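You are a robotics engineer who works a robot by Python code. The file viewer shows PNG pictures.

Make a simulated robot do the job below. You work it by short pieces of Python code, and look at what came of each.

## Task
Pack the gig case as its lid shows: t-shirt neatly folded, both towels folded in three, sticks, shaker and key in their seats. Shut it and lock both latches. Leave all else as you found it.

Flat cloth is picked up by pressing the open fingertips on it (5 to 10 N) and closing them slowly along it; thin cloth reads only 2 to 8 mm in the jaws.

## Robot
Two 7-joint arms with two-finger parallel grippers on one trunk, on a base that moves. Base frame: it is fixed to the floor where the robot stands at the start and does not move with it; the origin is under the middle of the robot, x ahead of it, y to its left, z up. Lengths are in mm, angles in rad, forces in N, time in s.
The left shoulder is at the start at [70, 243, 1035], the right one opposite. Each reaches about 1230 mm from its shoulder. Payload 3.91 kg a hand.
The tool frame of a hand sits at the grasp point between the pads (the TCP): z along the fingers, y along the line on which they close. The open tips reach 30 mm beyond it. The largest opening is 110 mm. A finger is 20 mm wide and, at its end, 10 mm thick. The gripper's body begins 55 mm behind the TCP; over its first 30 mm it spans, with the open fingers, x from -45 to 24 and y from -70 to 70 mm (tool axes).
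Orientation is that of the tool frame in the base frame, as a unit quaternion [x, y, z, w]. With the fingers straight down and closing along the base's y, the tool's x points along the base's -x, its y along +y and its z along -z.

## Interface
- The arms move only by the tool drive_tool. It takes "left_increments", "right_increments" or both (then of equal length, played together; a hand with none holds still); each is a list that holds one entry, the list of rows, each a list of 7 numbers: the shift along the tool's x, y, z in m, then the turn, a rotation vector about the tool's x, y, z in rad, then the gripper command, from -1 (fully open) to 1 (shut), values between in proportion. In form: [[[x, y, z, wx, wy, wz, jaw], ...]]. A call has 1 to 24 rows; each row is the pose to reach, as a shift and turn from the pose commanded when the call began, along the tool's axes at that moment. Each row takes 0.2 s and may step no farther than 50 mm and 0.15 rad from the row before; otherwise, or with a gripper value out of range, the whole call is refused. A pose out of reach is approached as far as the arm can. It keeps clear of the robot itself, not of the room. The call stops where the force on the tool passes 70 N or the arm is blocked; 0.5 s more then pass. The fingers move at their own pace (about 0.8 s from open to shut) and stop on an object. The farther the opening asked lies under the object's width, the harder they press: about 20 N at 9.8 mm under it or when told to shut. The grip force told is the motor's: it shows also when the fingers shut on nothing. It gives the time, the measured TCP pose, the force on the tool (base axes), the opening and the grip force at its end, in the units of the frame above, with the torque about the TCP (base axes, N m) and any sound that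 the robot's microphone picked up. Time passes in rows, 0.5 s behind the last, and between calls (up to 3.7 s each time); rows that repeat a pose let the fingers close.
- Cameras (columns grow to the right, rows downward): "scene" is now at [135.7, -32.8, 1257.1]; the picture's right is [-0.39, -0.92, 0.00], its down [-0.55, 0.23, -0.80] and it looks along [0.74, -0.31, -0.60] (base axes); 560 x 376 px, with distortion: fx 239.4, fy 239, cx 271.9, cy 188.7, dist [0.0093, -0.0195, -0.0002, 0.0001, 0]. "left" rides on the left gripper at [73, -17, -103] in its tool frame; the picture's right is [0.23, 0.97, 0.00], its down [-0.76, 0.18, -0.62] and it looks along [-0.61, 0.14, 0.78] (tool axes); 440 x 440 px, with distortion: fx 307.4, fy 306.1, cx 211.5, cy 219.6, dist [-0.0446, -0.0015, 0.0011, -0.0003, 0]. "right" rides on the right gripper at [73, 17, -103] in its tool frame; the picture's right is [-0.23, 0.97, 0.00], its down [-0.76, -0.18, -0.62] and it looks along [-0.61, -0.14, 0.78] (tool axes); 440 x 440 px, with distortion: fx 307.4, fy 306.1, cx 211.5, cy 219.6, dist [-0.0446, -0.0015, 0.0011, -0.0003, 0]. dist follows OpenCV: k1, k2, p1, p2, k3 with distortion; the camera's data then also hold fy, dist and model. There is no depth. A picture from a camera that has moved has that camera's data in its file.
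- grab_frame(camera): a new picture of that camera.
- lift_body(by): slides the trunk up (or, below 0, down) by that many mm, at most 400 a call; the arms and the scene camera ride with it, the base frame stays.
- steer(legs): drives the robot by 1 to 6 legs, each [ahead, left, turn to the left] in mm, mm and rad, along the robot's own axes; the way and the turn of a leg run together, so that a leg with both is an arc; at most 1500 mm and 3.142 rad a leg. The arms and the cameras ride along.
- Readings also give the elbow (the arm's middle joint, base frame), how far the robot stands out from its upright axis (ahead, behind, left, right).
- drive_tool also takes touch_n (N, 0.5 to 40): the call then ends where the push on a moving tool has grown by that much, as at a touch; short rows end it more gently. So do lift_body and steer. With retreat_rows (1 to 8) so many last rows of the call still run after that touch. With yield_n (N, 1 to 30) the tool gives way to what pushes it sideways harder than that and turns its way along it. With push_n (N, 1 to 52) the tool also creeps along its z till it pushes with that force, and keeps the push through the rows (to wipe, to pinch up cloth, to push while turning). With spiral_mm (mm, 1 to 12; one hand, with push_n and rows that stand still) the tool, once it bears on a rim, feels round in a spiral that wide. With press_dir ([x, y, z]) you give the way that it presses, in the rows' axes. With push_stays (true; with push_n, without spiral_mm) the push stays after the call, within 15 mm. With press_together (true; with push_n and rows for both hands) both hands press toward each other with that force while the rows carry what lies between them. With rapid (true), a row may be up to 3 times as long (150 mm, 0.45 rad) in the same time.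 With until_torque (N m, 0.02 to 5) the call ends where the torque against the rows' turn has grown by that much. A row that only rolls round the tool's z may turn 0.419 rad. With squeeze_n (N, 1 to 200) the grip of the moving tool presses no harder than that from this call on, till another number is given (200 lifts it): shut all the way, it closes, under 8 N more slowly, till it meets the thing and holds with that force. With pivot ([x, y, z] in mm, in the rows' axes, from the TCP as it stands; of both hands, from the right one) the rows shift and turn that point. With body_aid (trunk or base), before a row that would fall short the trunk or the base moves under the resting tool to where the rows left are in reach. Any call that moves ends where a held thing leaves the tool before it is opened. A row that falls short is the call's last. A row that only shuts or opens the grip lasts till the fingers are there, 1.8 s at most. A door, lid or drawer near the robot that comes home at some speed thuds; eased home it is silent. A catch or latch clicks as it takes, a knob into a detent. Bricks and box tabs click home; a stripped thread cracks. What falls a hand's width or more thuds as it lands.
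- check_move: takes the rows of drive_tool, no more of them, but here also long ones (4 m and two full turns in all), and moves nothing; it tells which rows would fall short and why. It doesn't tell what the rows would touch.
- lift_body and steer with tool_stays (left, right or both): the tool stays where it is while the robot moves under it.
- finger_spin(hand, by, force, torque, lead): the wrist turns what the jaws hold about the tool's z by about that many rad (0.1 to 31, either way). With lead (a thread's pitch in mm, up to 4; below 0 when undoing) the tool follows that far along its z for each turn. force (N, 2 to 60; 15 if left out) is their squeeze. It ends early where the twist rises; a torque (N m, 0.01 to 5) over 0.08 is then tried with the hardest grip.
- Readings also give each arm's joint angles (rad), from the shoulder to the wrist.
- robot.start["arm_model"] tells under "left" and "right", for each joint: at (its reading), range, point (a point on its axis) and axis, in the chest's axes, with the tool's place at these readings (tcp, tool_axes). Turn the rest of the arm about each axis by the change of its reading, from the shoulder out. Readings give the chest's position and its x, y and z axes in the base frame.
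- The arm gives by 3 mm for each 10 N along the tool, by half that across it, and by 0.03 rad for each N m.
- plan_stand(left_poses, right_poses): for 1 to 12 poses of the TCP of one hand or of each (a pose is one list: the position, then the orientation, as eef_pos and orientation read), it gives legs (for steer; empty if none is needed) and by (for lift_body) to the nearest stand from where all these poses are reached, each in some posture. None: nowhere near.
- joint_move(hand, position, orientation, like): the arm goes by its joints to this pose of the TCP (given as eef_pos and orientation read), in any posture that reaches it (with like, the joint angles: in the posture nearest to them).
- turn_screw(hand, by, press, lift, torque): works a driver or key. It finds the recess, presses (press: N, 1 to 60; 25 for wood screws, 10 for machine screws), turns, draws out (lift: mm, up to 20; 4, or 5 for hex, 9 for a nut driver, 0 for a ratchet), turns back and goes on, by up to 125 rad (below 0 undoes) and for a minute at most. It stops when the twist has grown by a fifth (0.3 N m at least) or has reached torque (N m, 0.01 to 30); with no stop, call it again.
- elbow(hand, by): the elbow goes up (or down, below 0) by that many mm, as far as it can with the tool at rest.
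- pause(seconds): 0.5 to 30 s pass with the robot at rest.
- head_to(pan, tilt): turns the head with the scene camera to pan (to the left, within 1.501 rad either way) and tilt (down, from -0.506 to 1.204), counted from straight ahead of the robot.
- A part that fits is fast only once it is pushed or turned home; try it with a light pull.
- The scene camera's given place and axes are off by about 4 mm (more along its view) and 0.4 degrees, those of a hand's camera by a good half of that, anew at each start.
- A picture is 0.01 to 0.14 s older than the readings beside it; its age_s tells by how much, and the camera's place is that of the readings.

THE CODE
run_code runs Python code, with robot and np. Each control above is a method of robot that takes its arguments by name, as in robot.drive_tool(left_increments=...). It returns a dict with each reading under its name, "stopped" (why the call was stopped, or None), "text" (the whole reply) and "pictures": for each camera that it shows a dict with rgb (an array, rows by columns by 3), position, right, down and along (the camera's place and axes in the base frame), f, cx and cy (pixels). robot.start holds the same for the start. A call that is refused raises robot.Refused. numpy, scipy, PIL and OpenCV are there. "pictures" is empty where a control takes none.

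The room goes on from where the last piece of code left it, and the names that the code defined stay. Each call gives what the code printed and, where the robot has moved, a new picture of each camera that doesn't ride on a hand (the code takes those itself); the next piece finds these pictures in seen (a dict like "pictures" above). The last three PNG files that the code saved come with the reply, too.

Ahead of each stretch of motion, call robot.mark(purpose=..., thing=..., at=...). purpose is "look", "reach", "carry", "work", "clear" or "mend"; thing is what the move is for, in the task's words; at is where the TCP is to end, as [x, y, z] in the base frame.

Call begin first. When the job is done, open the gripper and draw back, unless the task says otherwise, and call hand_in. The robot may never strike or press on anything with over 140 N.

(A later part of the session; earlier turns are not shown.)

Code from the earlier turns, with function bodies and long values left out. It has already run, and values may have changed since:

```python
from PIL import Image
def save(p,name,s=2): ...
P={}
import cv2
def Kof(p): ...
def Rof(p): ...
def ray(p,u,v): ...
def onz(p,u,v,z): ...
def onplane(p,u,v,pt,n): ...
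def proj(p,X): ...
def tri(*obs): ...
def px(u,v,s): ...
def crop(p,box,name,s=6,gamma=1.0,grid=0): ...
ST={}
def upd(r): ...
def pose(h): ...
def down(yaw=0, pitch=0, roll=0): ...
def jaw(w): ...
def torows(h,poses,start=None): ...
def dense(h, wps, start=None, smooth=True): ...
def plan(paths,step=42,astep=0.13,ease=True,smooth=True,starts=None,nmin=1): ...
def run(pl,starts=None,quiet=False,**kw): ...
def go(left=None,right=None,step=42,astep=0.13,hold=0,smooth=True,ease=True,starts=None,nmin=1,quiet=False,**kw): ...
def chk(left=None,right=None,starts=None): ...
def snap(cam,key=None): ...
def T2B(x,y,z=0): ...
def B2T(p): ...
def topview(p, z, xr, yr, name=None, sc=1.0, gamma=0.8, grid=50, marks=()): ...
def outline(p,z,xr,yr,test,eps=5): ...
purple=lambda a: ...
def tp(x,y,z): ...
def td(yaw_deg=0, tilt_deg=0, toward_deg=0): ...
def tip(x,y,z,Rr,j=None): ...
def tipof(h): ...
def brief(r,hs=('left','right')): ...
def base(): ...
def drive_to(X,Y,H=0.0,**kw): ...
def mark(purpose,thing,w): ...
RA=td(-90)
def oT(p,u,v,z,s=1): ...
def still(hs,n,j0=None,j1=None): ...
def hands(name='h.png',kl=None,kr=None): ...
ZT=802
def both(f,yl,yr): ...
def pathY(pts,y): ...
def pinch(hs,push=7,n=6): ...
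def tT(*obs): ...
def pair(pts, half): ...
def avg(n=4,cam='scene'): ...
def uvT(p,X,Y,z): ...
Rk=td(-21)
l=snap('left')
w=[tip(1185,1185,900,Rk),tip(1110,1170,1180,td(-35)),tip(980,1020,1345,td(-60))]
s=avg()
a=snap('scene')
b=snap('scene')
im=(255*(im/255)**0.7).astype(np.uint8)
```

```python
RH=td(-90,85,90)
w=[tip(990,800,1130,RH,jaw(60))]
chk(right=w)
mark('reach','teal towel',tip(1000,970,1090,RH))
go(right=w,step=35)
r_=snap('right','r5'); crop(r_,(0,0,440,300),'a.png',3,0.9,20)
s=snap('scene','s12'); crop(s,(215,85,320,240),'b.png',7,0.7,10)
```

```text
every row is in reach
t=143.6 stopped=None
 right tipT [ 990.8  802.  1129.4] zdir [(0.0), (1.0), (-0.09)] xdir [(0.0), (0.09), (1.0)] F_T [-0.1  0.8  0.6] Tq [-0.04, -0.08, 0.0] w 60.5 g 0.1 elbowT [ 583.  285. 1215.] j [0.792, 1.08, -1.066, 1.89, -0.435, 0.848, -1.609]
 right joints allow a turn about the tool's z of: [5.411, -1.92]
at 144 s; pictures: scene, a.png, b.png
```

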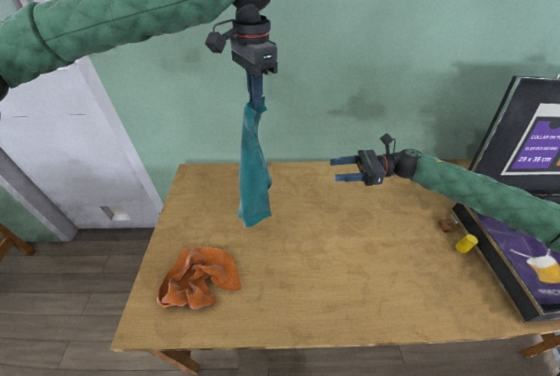

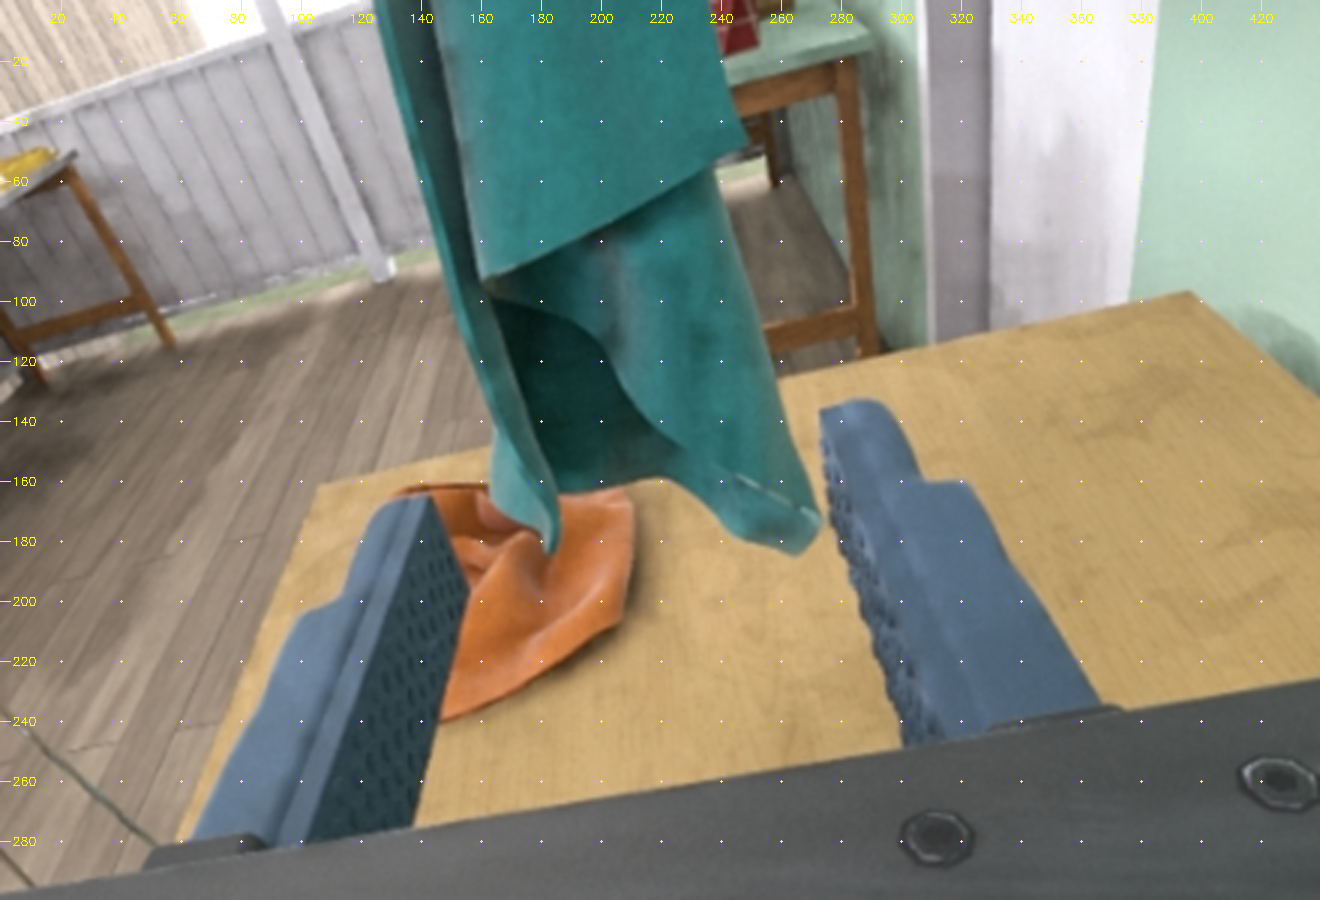

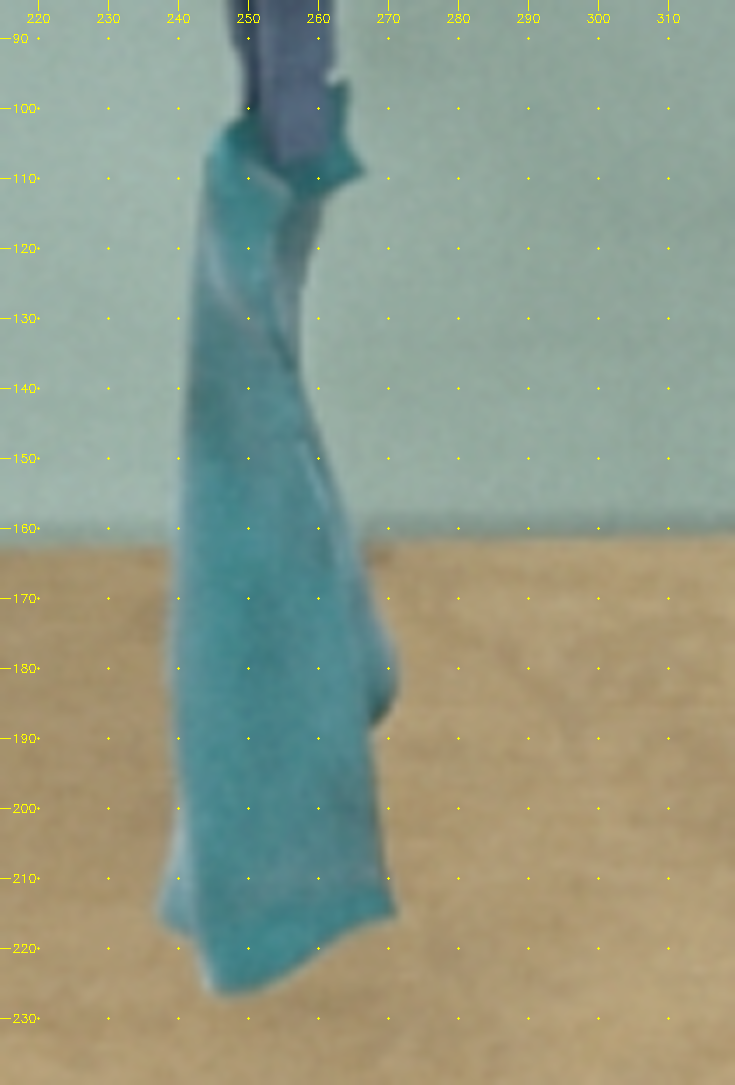

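```python
r5,s12=P['r5'],P['s12']
def epi(pa,u,v,pb,ds):
    o,d=ray(pa,u,v)
    for t in ds:
        X=o+d*t; print('  ',t,B2T(X),proj(pb,X)[0])
print('long corner',tT((r5,183,184),(s12,271,215.5)))
print('lowest',tT((r5,265,184),(s12,238,215.5)))
print('flap corner'); epi(r5,248.5,48,s12,range(280,380,15))
print('flap fold'); epi(r5,160,92,s12,range(280,380,15))
crop(r5,(110,0,290,200),'a.png',6,0.7,20)
```

```text
long corner ([925.8, 984.5, 994.0], [0.8, 0.8])
lowest ([1031.0, 1113.2, 864.1], [4.2, 4.2])
flap corner
   280 [1026.9  945.3 1140.3] [282.9 159.5]
   295 [1027.9  959.7 1136.4] [278.2 160.3]
   310 [1028.9  974.2 1132.5] [273.5 161.1]
   325 [1029.9  988.6 1128.6] [268.8 162. ]
   340 [1031.  1003.1 1124.7] [264.1 162.8]
   355 [1032.  1017.5 1120.8] [259.6 163.6]
   370 [1033.  1032.  1116.9] [255.  164.4]
flap fold
   280 [ 948.7  935.3 1126.8] [287.6 180.5]
   295 [ 945.5  949.2 1122.1] [282.8 182.5]
   310 [ 942.3  963.1 1117.5] [278.  184.5]
   325 [ 939.2  977.1 1112.8] [273.2 186.4]
   340 [ 936.   991.  1108.2] [268.4 188.4]
   355 [ 932.9 1004.9 1103.6] [263.6 190.4]
   370 [ 929.7 1018.8 1098.9] [258.8 192.3]
at 144 s; pictures: a.png
```

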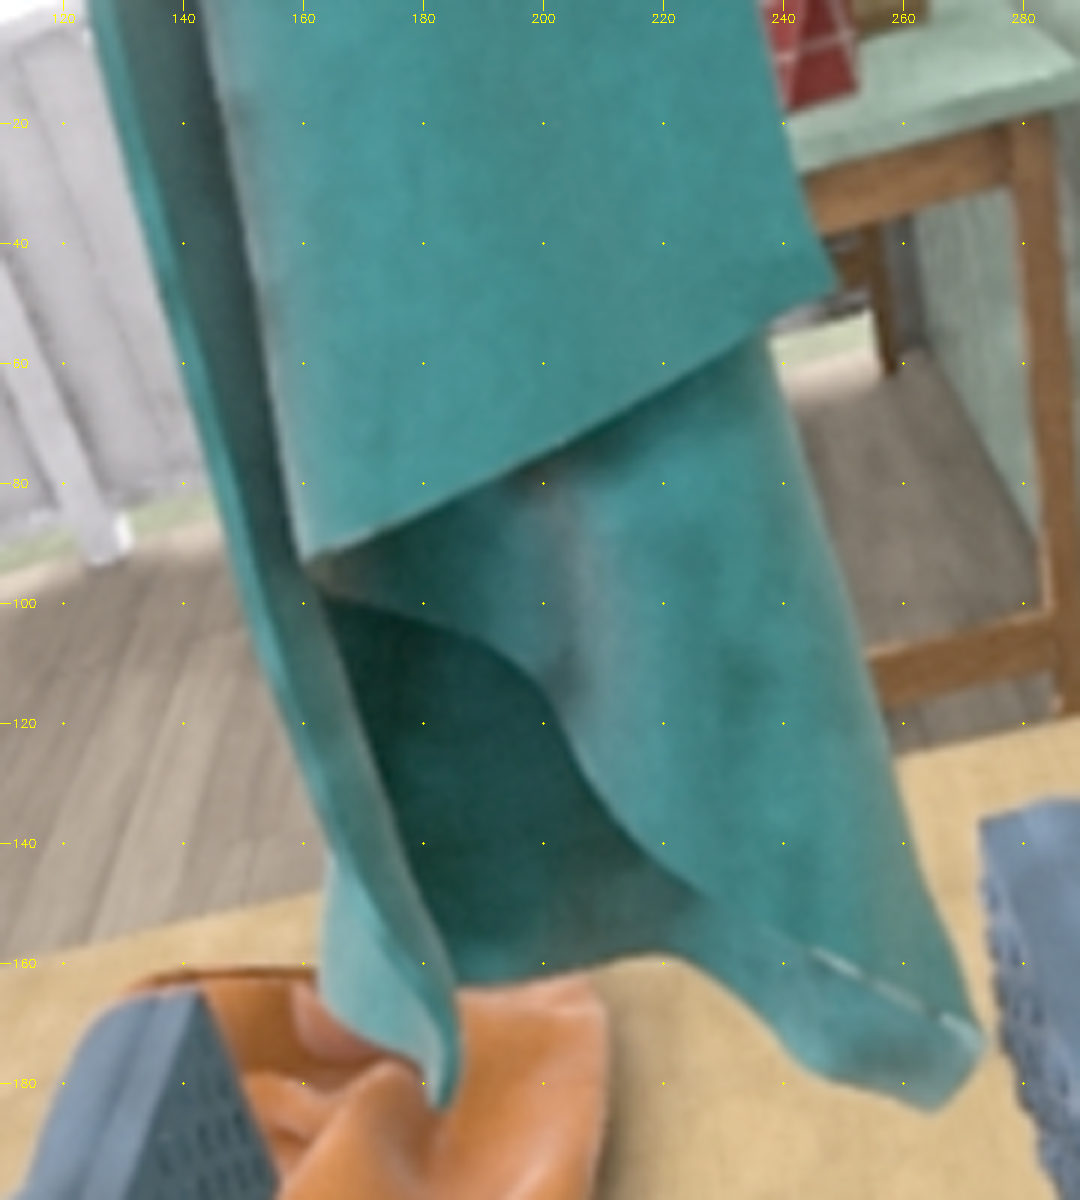

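```python
print('flap bottom fold',tT((r5,165,168),(s12,246,226)))
mark('reach','teal towel',tip(928,1012,1014,RH))
w=[tip(940,880,1045,RH),tip(928,955,1020,RH)]
chk(right=w); go(right=w,step=28)
r_=snap('right','r6'); crop(r_,(0,0,440,300),'a.png',3,0.8,20)
s=snap('scene','s13'); crop(s,(215,140,340,250),'b.png',7,0.7,10)
```

```text
flap bottom fold ([892.3, 1061.2, 979.0], [4.0, 4.0])
every row is in reach
t=146.0 stopped=None
 right tipT [ 927.7  954.7 1019.7] zdir [(0.0), (1.0), (-0.09)] xdir [(-0.01), (0.09), (1.0)] F_T [-0.1  0.4  0.3] Tq [0.03, -0.06, 0.0] w 60.5 g 0.1 elbowT [ 614.  348. 1126.] j [0.689, 0.89, -1.187, 1.95, -0.595, 0.597, -1.662]
 right joints allow a turn about the tool's z of: [5.934, -1.745]
at 146 s; pictures: scene, a.png, b.png
```

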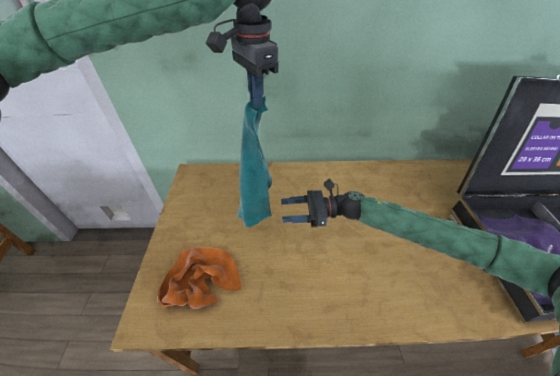

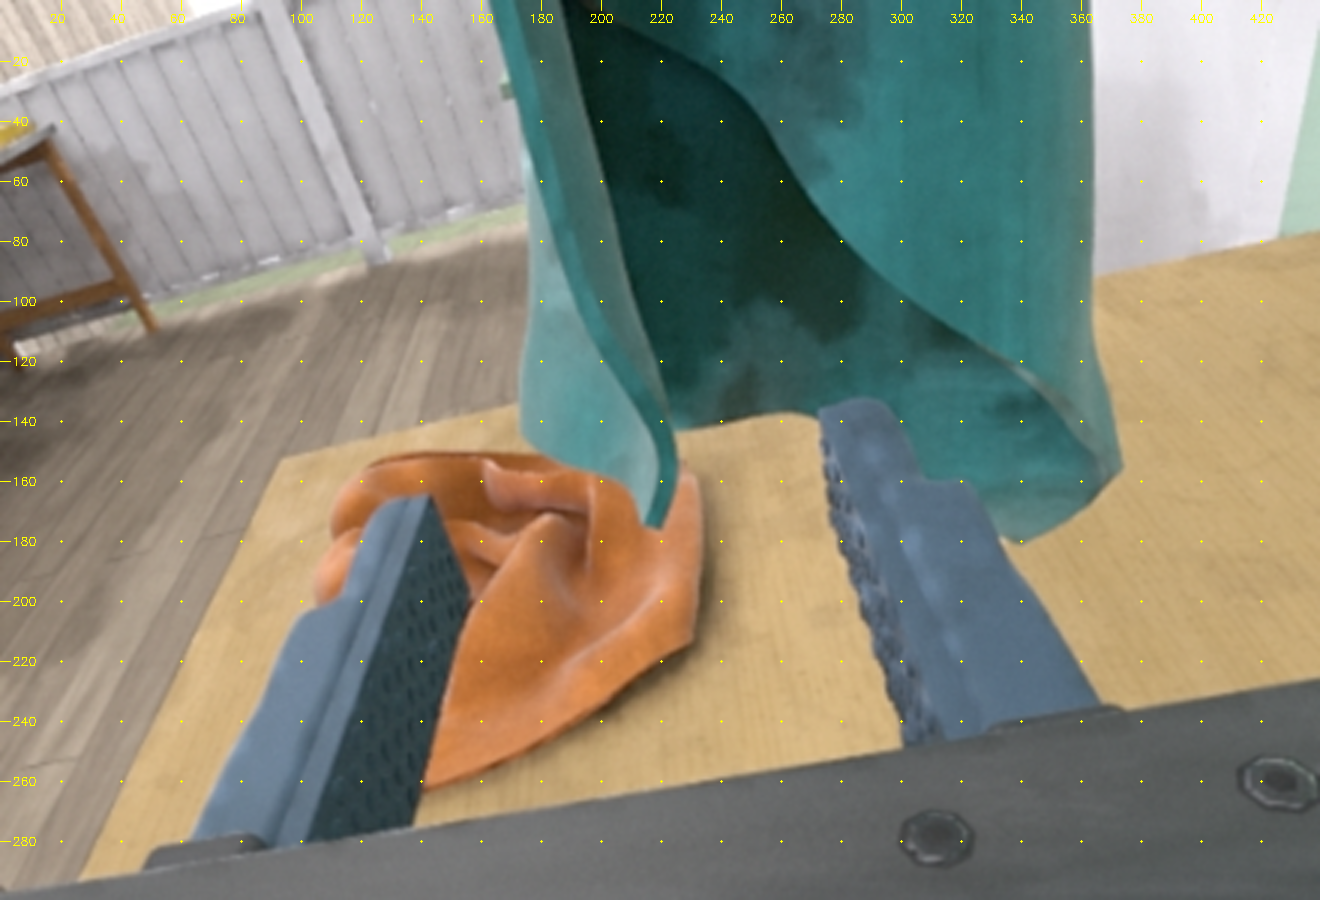

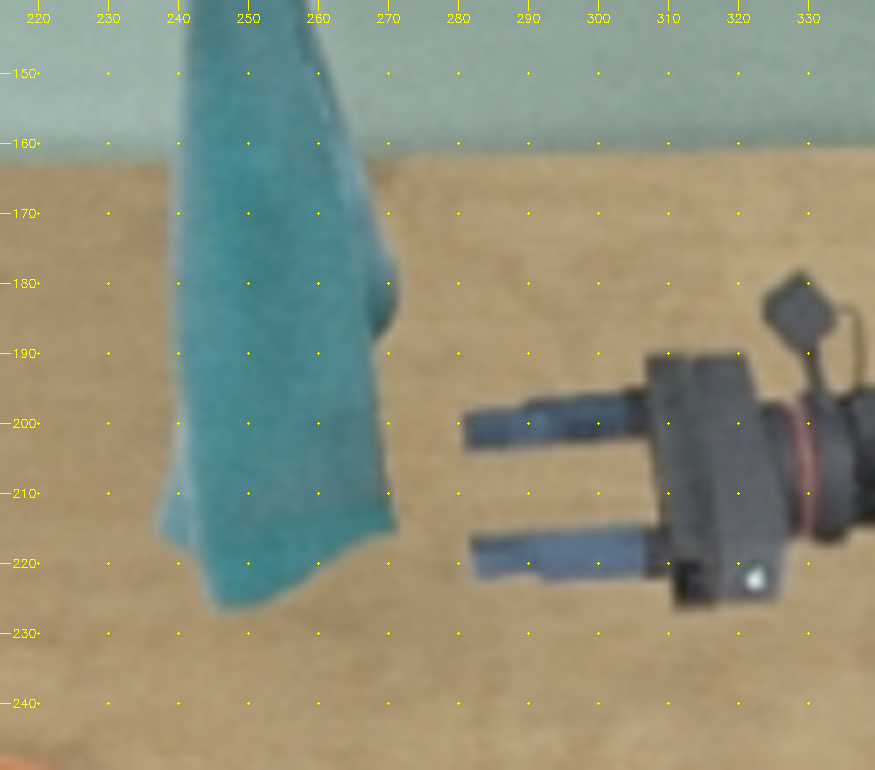

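```python
print(tT((r5,183,184),(P['r6'],217,175),(P['s13'],271,215.5)))
go(right=[tip(928,1018,1015,RH)],step=18,quiet=True)
r=upd(robot.drive_tool(**still(('right',),1,None,1.0))); brief(r,('right',))
crop(snap('right'),(0,0,440,300),'a.png',2,0.8)
crop(snap('scene'),(200,80,340,250),'b.png',5,0.7)
```

```text
([925.8, 985.2, 993.9], [0.4, 0.4, 0.8])
t=148.4 stopped=None
 right tipT [ 927.5 1018.  1015.5] zdir [(-0.0), (1.0), (-0.09)] xdir [(0.0), (0.09), (1.0)] F_T [0.1 0.8 0.4] Tq [0.0, -0.07, 0.02] w 3.2 g 19.9 elbowT [ 650.  383. 1111.] j [0.737, 0.798, -1.258, 1.939, -0.646, 0.511, -1.611]
 right joints allow a turn about the tool's z of: [5.934, -1.745]
at 149 s; pictures: scene, a.png, b.png
```

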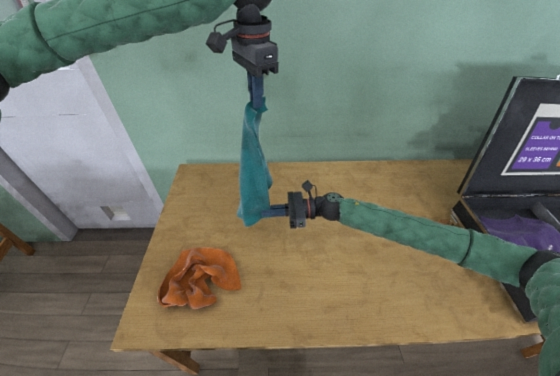

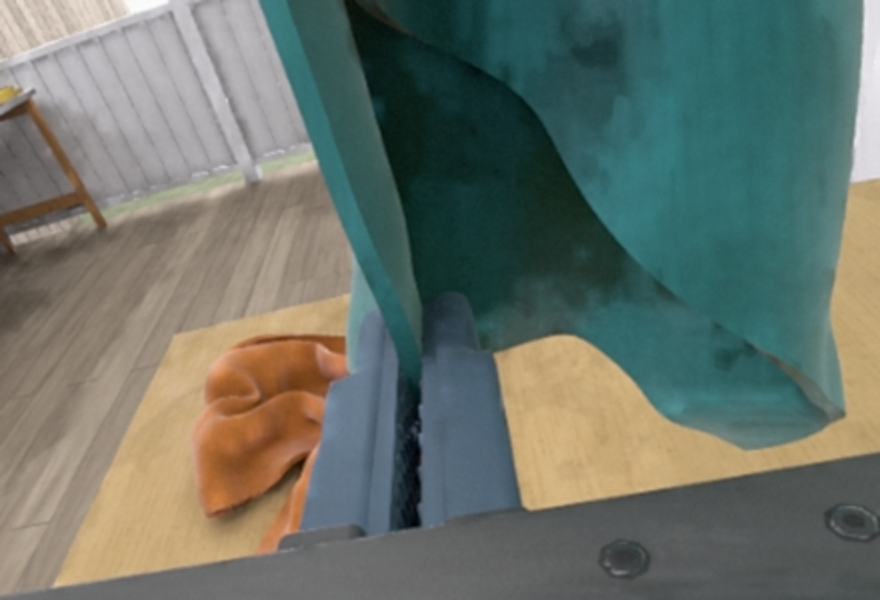

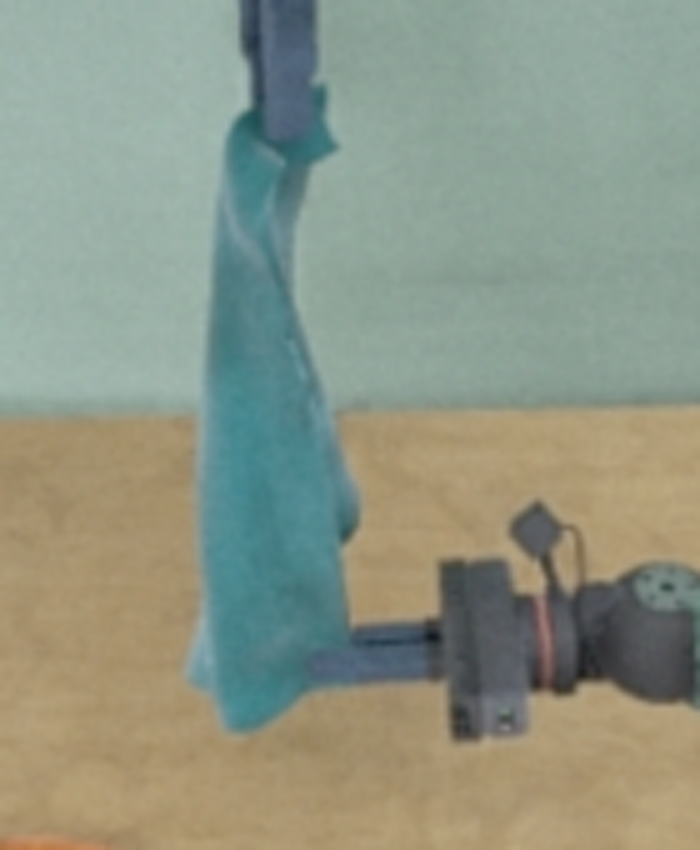

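```python
Lw=[];Rw=[]
for f in np.linspace(0,1,7)[1:]:
    th=np.radians(90*f); lx=979+(1000-979)*f; lz=1340-170*f**2; ly=1019; d=322
    Lw.append(tip(lx,ly,lz,td(-60+130*f)))
    Rw.append(tip(lx-51*(1-f),ly-d*np.sin(th),lz-d*np.cos(th),td(-90,85*(1-f),90)))
chk(left=Lw,right=Rw)
mark('work','teal towel',Rw[-1])
go(left=Lw,right=Rw,step=28,astep=0.12)
s=snap('scene'); crop(s,(180,60,430,270),'b.png',5,0.7,20); hands();
```

```text
every row is in reach
t=153.6 stopped=None
 left tipT [1000.1 1018.4 1169.4] zdir [(-0.0), (-0.0), (-1.0)] xdir [(-0.34), (-0.94), (0.01)] F_T [ 0.1 -0.1 -0.4] Tq [0.01, 0.0, -0.07] w 4.3 g 19.9 elbowT [ 857. 1504. 1423.] j [1.628, 0.606, -1.639, 1.97, 1.595, -1.513, 2.601]
 right tipT [1000.3  697.1 1169.9] zdir [(-0.0), (-0.0), (-1.0)] xdir [(0.0), (1.0), (-0.0)] F_T [0.  0.1 0.1] Tq [0.0, 0.01, 0.0] w 3.2 g 20.4 elbowT [ 683.  305. 1441.] j [1.726, 1.014, -1.759, 2.033, -1.532, 1.485, -0.581]
 left joints allow a turn about the tool's z of: [5.585, -0.349] | right joints allow a turn about the tool's z of: [3.491, -2.269]
at 155 s; pictures: scene, b.png, h.png
```

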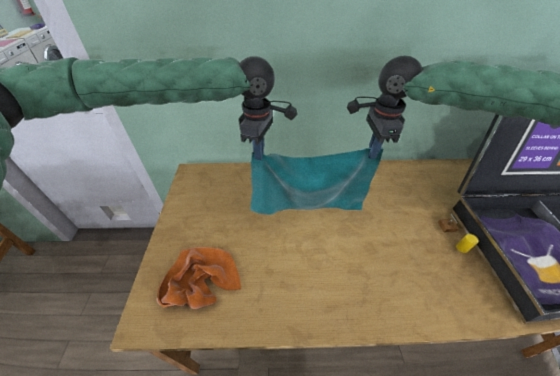

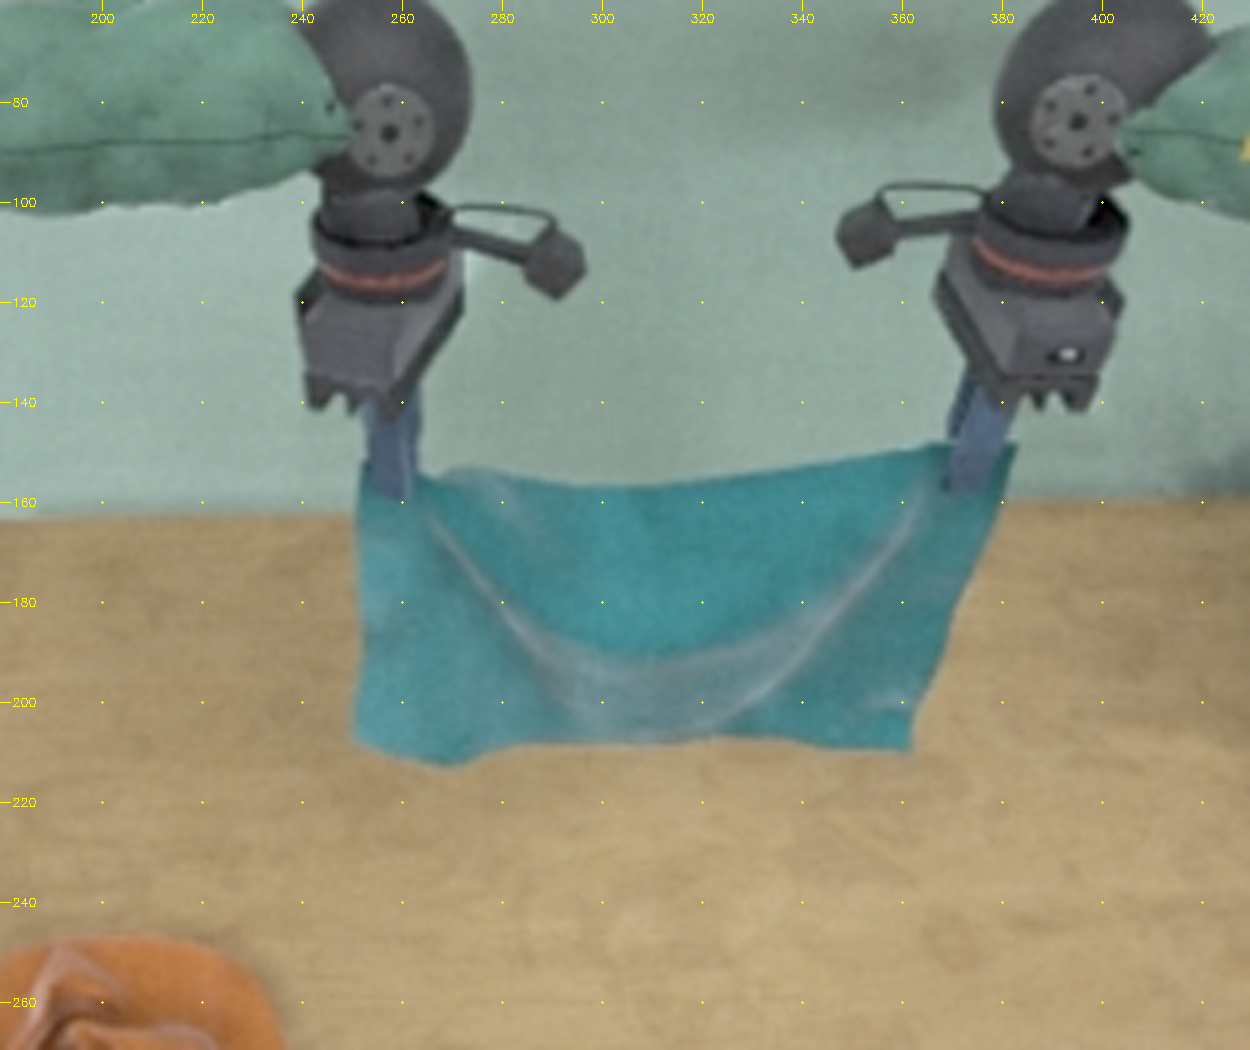

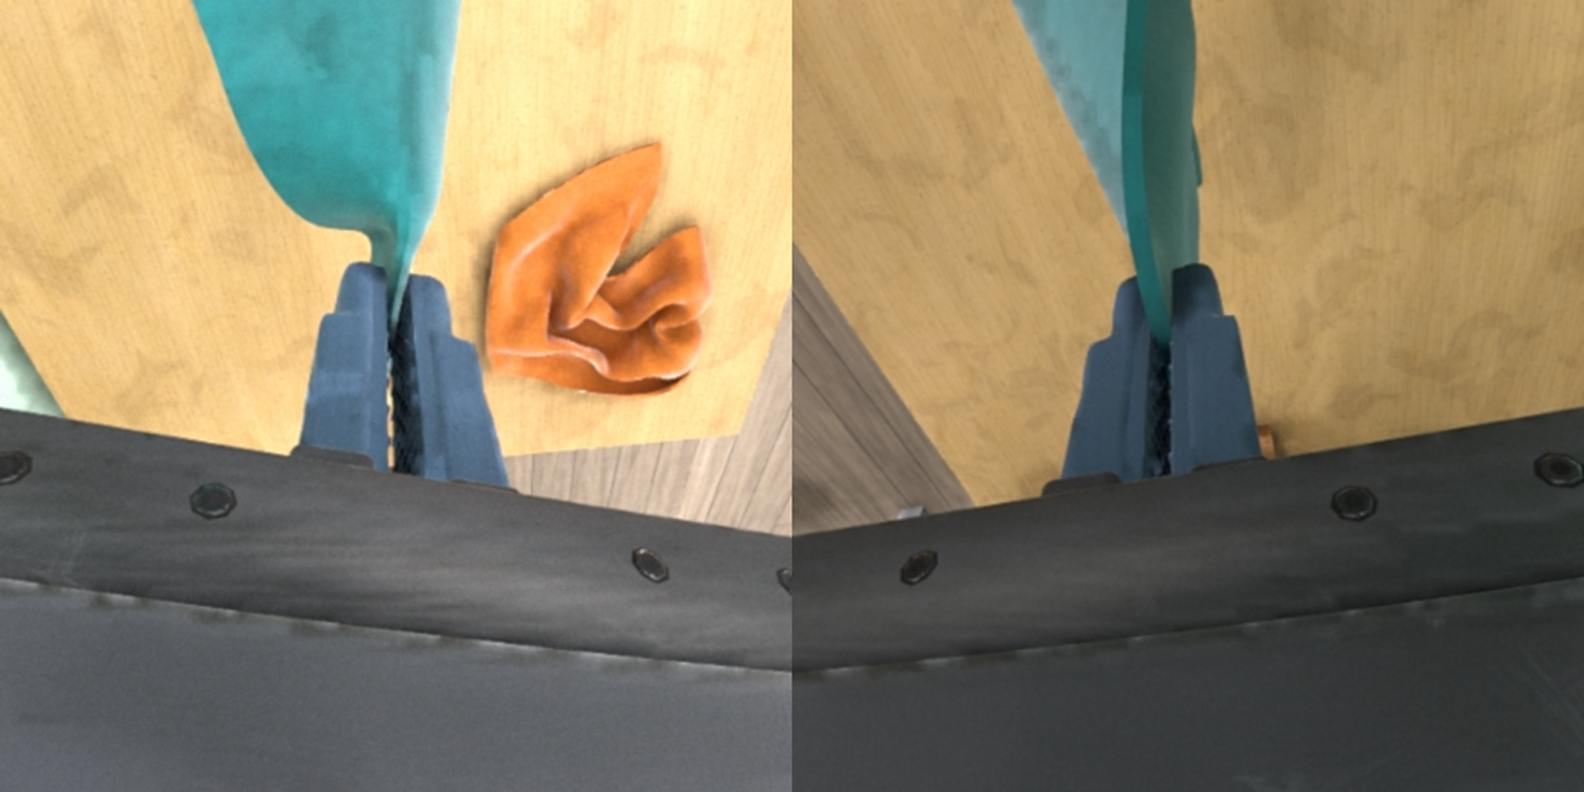

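```python
s=snap('scene')
def onX(p,u,v,X): return B2T(onplane(p,u,v,tp(X,0,0),tp(1,0,0)))
print([onX(s,*uv,1000) for uv in [(251.5,152),(383,148),(250,207),(362,210)]])
mark('carry','teal towel',tip(830,1000,815,RA))
drive_to(290,830,0,tool_stays='both'); brief(ST)
def lay(pts,yl,yr,yawl,yawr):
    return dict(left=[tip(x,yl,ZT+h,td(yawl,t,to),j) for x,h,t,to,j in pts],right=[tip(x,yr,ZT+h,td(yawr,t,to),j) for x,h,t,to,j in pts])
w=lay([(1100,320,0,0,None),(1130,275,0,0,None)],1000,667,82,-90)
w2=lay([(1075,225,5,0,None),(940,110,25,0,None),(870,40,38,0,None),(830,16,40,0,None)],1000,667,82,-90)
chk(left=w['left']+w2['left'],right=w['right']+w2['right'])
go(**w,step=26)
s=snap('scene'); crop(s,(140,60,420,270),'b.png',5,0.7,20);
```

```text
[array([1000. , 1037.2, 1189. ]), array([1000. ,  668. , 1196.9]), array([1000. , 1058. ,  945.1]), array([1000. ,  651.3,  917.9])]
base [290.276, 831.059, -0.005] chest z 1395.1 stopped None
t=160.7 stopped=None
 left tipT [ 999.9 1018.7 1169.7] zdir [(0.0), (-0.0), (-1.0)] xdir [(-0.34), (-0.94), (0.0)] F_T [-0.1 -0.3 -0.3] Tq [0.04, -0.02, -0.07] w 4.3 g 20.1 elbowT [ 741. 1455. 1421.] j [1.641, 0.859, -1.653, 1.993, 1.593, -1.517, 2.358]
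 right tipT [1000.3  697.6 1169.9] zdir [(0.0), (-0.0), (-1.0)] xdir [(0.0), (1.0), (-0.0)] F_T [ 0.  -0.3  0.3] Tq [0.04, 0.02, 0.0] w 3.2 g 20.2 elbowT [ 777.  246. 1451.] j [1.712, 0.745, -1.74, 1.974, -1.518, 1.461, -0.354]
right hand would fall short: row 5, 6 (row 5: joint 5 at its end (1 is at the shoulder); short by 21.0 mm and 0.052 rad; another posture of the arm reaches the last pose; with body_aid the robot looks for a place from which the rows are in reach)
t=163.8 stopped=None
 left tipT [1130.1  998.  1077.1] zdir [(0.0), (0.0), (-1.0)] xdir [(-0.14), (-0.99), (-0.0)] F_T [-0.1 -0.4 -0.4] Tq [0.06, 0.0, -0.08] w 4.3 g 19.5 elbowT [ 803. 1383. 1380.] j [1.541, 0.682, -1.695, 1.642, 1.527, -1.426, 2.396]
 right tipT [1130.2  664.9 1076.9] zdir [(0.0), (-0.0), (-1.0)] xdir [(0.0), (1.0), (-0.0)] F_T [-0.  -0.2  0.1] Tq [0.03, 0.02, 0.01] w 3.2 g 19.8 elbowT [ 808.  281. 1404.] j [1.6, 0.66, -1.778, 1.639, -1.574, 1.374, -0.595]
 left joints allow a turn about the tool's z of: [5.236, -0.524] | right joints allow a turn about the tool's z of: [3.491, -2.269]
at 164 s; pictures: scene, b.png
```

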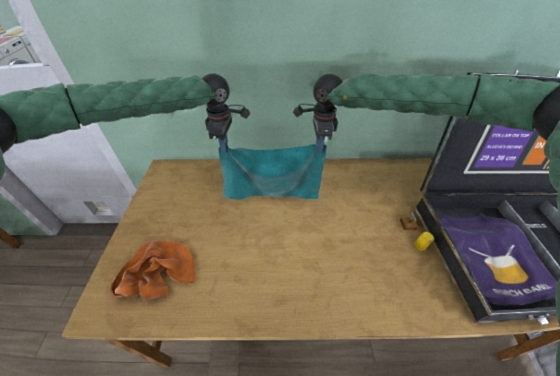

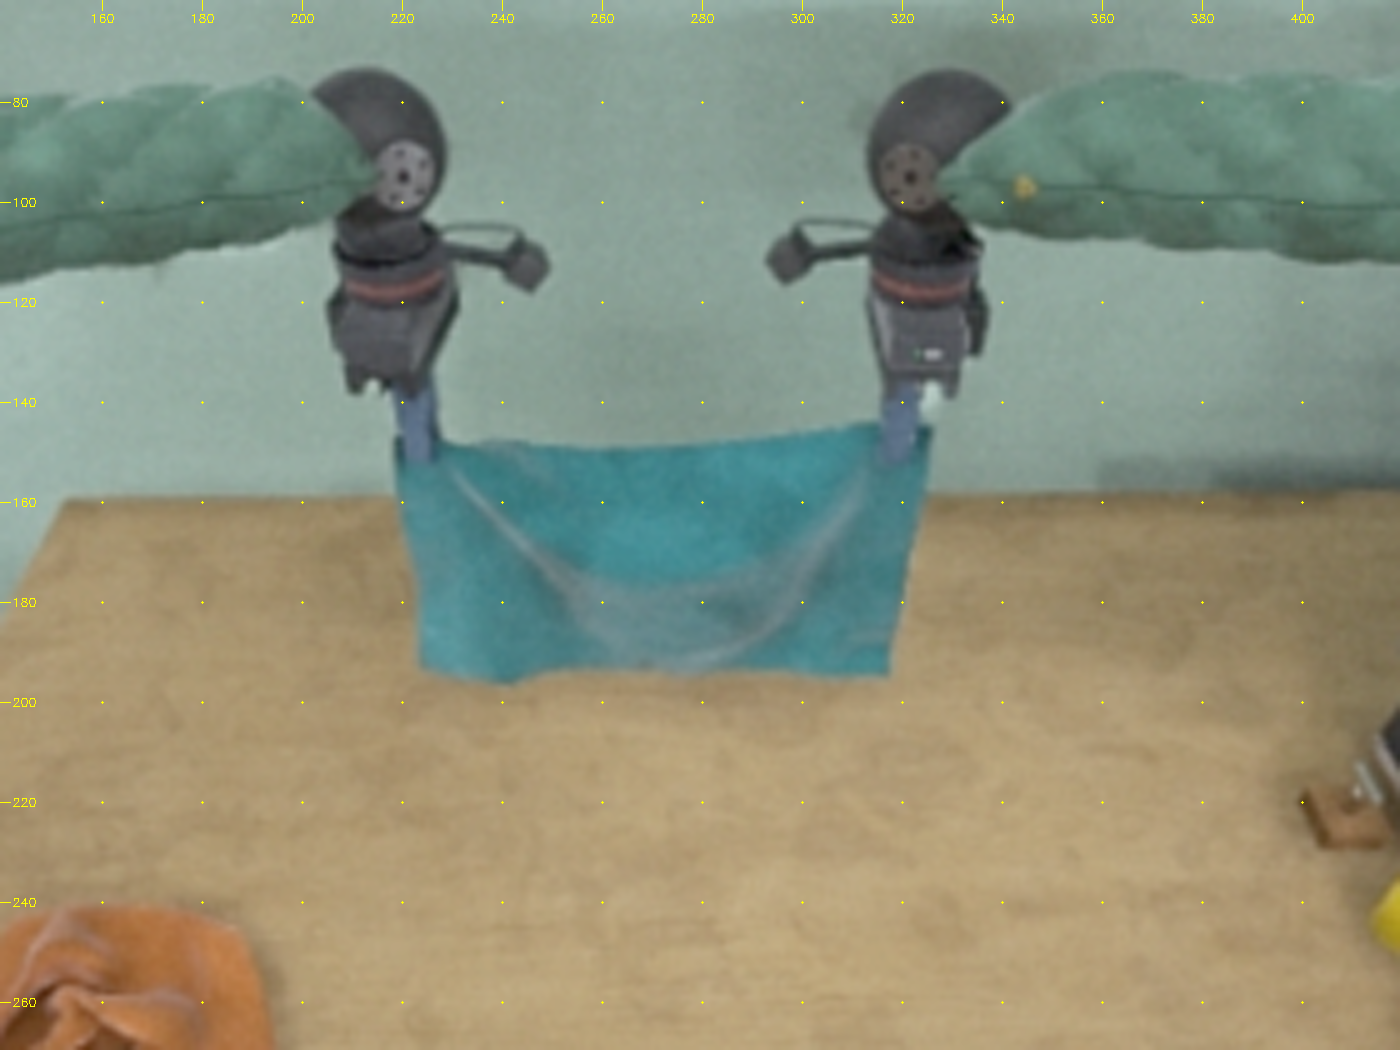

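```python
w2=lay([(1090,232,3,0,None),(965,115,16,0,None),(890,40,25,0,None),(850,14,26,0,None)],1004,659,84,-90)
chk(**w2)
go(**w2,step=22)
s=snap('scene'); topview(s,806,(700,1250),(550,1150),'a.png',1.8); hands();
```

```text
every row is in reach
t=171.7 stopped=None
 left tipT [ 849.6 1002.6  816.6] zdir [(0.44), (-0.01), (-0.9)] xdir [(-0.09), (-1.0), (-0.04)] F_T [ 0.  -0.4  0.5] Tq [0.03, 0.05, 0.01] w 4.3 g 20.4 elbowT [ 609. 1472. 1131.] j [0.742, 0.902, -1.506, 2.189, 0.346, -1.311, 2.911]
 right tipT [848.9 659.3 816.7] zdir [(0.44), (0.0), (-0.9)] xdir [(-0.0), (1.0), (0.0)] F_T [-0.2 -0.1  0.9] Tq [0.0, 0.08, 0.0] w 3.2 g 19.8 elbowT [ 714.  208. 1237.] j [1.187, 0.829, -2.026, 2.187, -2.752, 1.21, 0.18]
 left joints allow a turn about the tool's z of: [6.283, -1.396] | right joints allow a turn about the tool's z of: [3.491, -3.665]
at 172 s; pictures: scene, a.png, h.png
```

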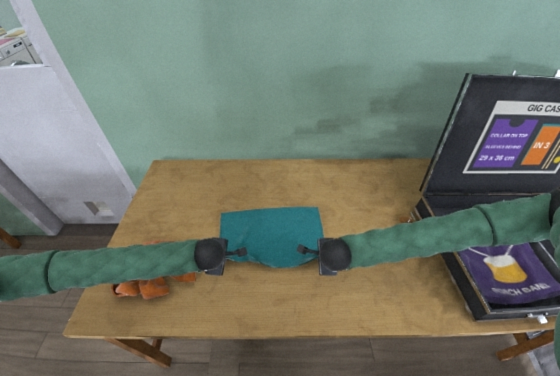

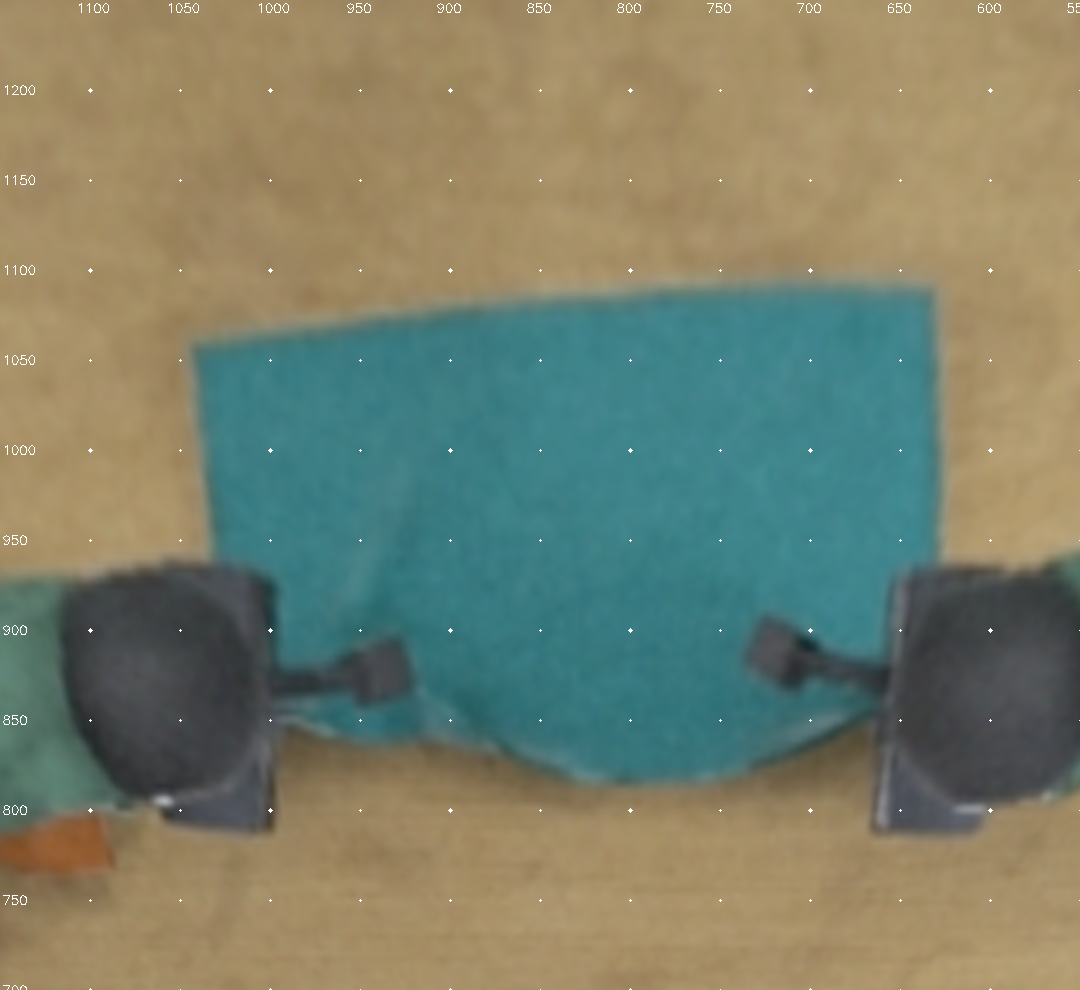

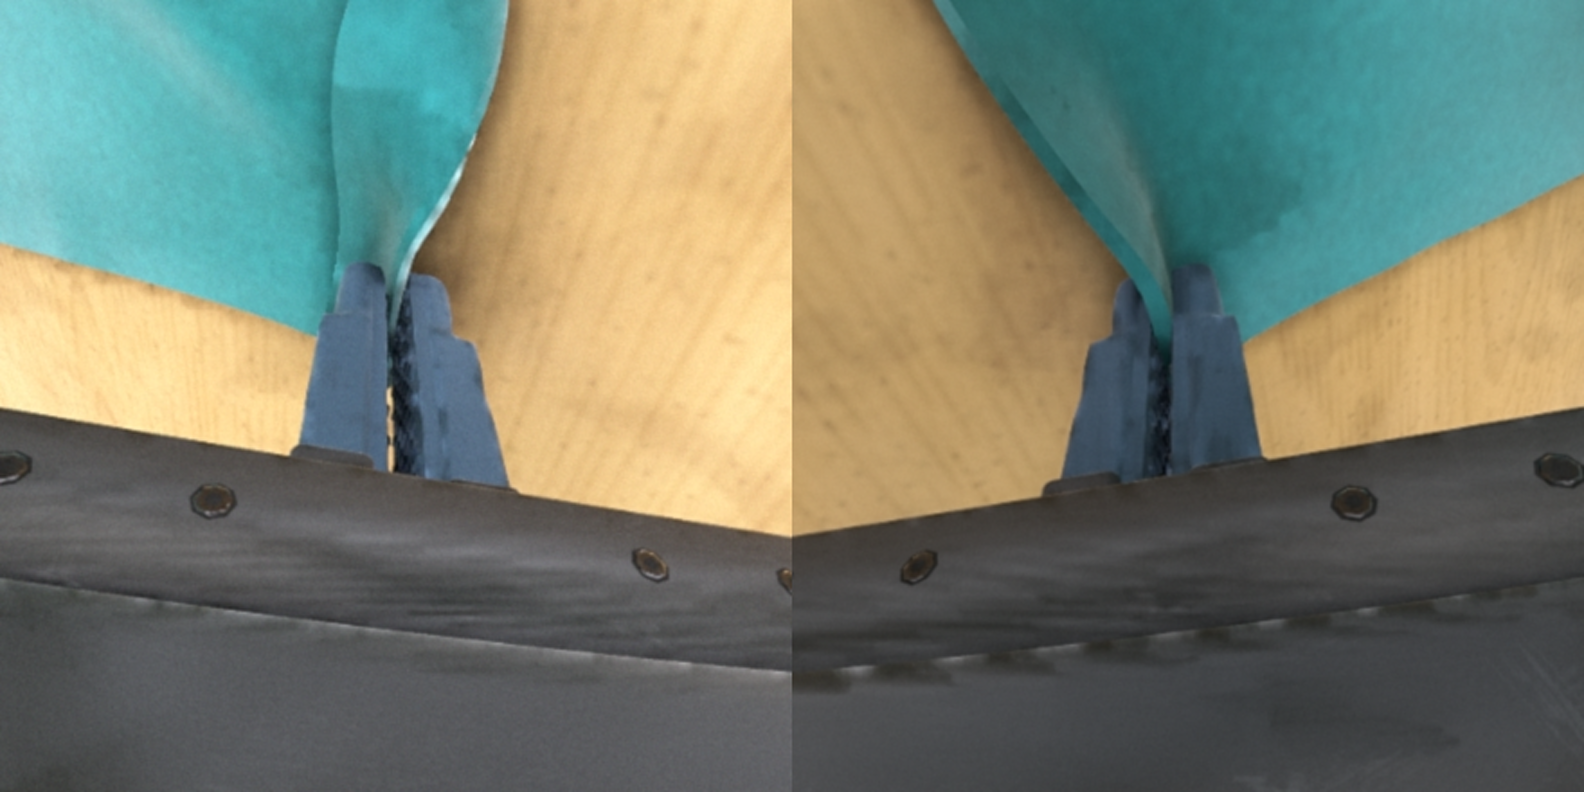

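```python
RL=td(84,26,0); RR=td(-90,26,0)
go(left=[tip(838,1016,ZT+14,RL)],right=[tip(815,646,ZT+14,RR)],step=12)
hands('g.png');
mark('clear','teal towel',tip(800,1030,ZT+130,RL))
r=upd(robot.drive_tool(**still(('left','right'),1,None,jaw(26))))
go(left=[tip(808,1016,ZT+42,td(80,22,0),jaw(32)),tip(800,1030,ZT+130,td(55,0,0),jaw(44))],right=[tip(785,646,ZT+42,td(-90,22,0),jaw(32)),tip(800,600,ZT+130,td(-70),jaw(44))],step=30)
s=avg(2); P['s14']=s; topview(s,806,(700,1250),(550,1150),'a.png',1.8); hands();
teal=lambda a:(a[...,2]>a[...,0]+15)&(a[...,1]>a[...,0]+15)
print(outline(s,806,(700,1250),(550,1150),teal,4)[0].tolist())
```

```text
t=172.9 stopped=None
 left tipT [ 838.3 1015.2  815.7] zdir [(0.44), (0.0), (-0.9)] xdir [(-0.09), (-0.99), (-0.05)] F_T [ 0.1 -2.7  0.3] Tq [-0.04, 0.02, -0.02] w 4.3 g 20.7 elbowT [ 572. 1480. 1110.] j [0.613, 0.922, -1.375, 2.21, 0.312, -1.328, 2.841]
 right tipT [815.4 646.3 816. ] zdir [(0.44), (0.0), (-0.9)] xdir [(0.0), (1.0), (0.0)] F_T [0.4 2.6 1.2] Tq [0.03, 0.15, 0.0] w 3.2 g 19.6 elbowT [ 695.  194. 1234.] j [1.164, 0.869, -2.049, 2.241, -2.808, 1.227, 0.202]
 left joints allow a turn about the tool's z of: [6.283, -1.396] | right joints allow a turn about the tool's z of: [3.316, -3.665]
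t=175.6 stopped=None
 left tipT [ 800.  1030.3  932. ] zdir [(0.0), (-0.01), (-1.0)] xdir [(-0.58), (-0.82), (0.0)] F_T [-0.2 -0.2 -0.2] Tq [0.03, -0.03, 0.0] w 42.8 g 0.1 elbowT [ 610. 1499. 1178.] j [0.817, 0.977, -1.29, 2.3, 1.025, -1.56, 2.222]
 right tipT [800.8 600.3 932.8] zdir [(-0.01), (-0.0), (-1.0)] xdir [(-0.35), (0.94), (0.0)] F_T [0.2 0.4 0.7] Tq [-0.06, 0.02, 0.01] w 43.2 g 0.2 elbowT [ 684.  154. 1358.] j [1.506, 0.979, -2.072, 2.297, -1.991, 1.194, -0.518]
 left joints allow a turn about the tool's z of: [5.411, -0.873] | right joints allow a turn about the tool's z of: [3.665, -2.618]
[[1049, 625], [1058, 765], [1050, 1031], [975, 1037], [968, 1033], [957, 1005], [944, 998], [922, 1004], [917, 1011], [920, 1029], [898, 1040], [886, 1035], [781, 1032], [780, 627], [946, 621]]
at 176 s; pictures: scene, g.png, a.png, h.png
```

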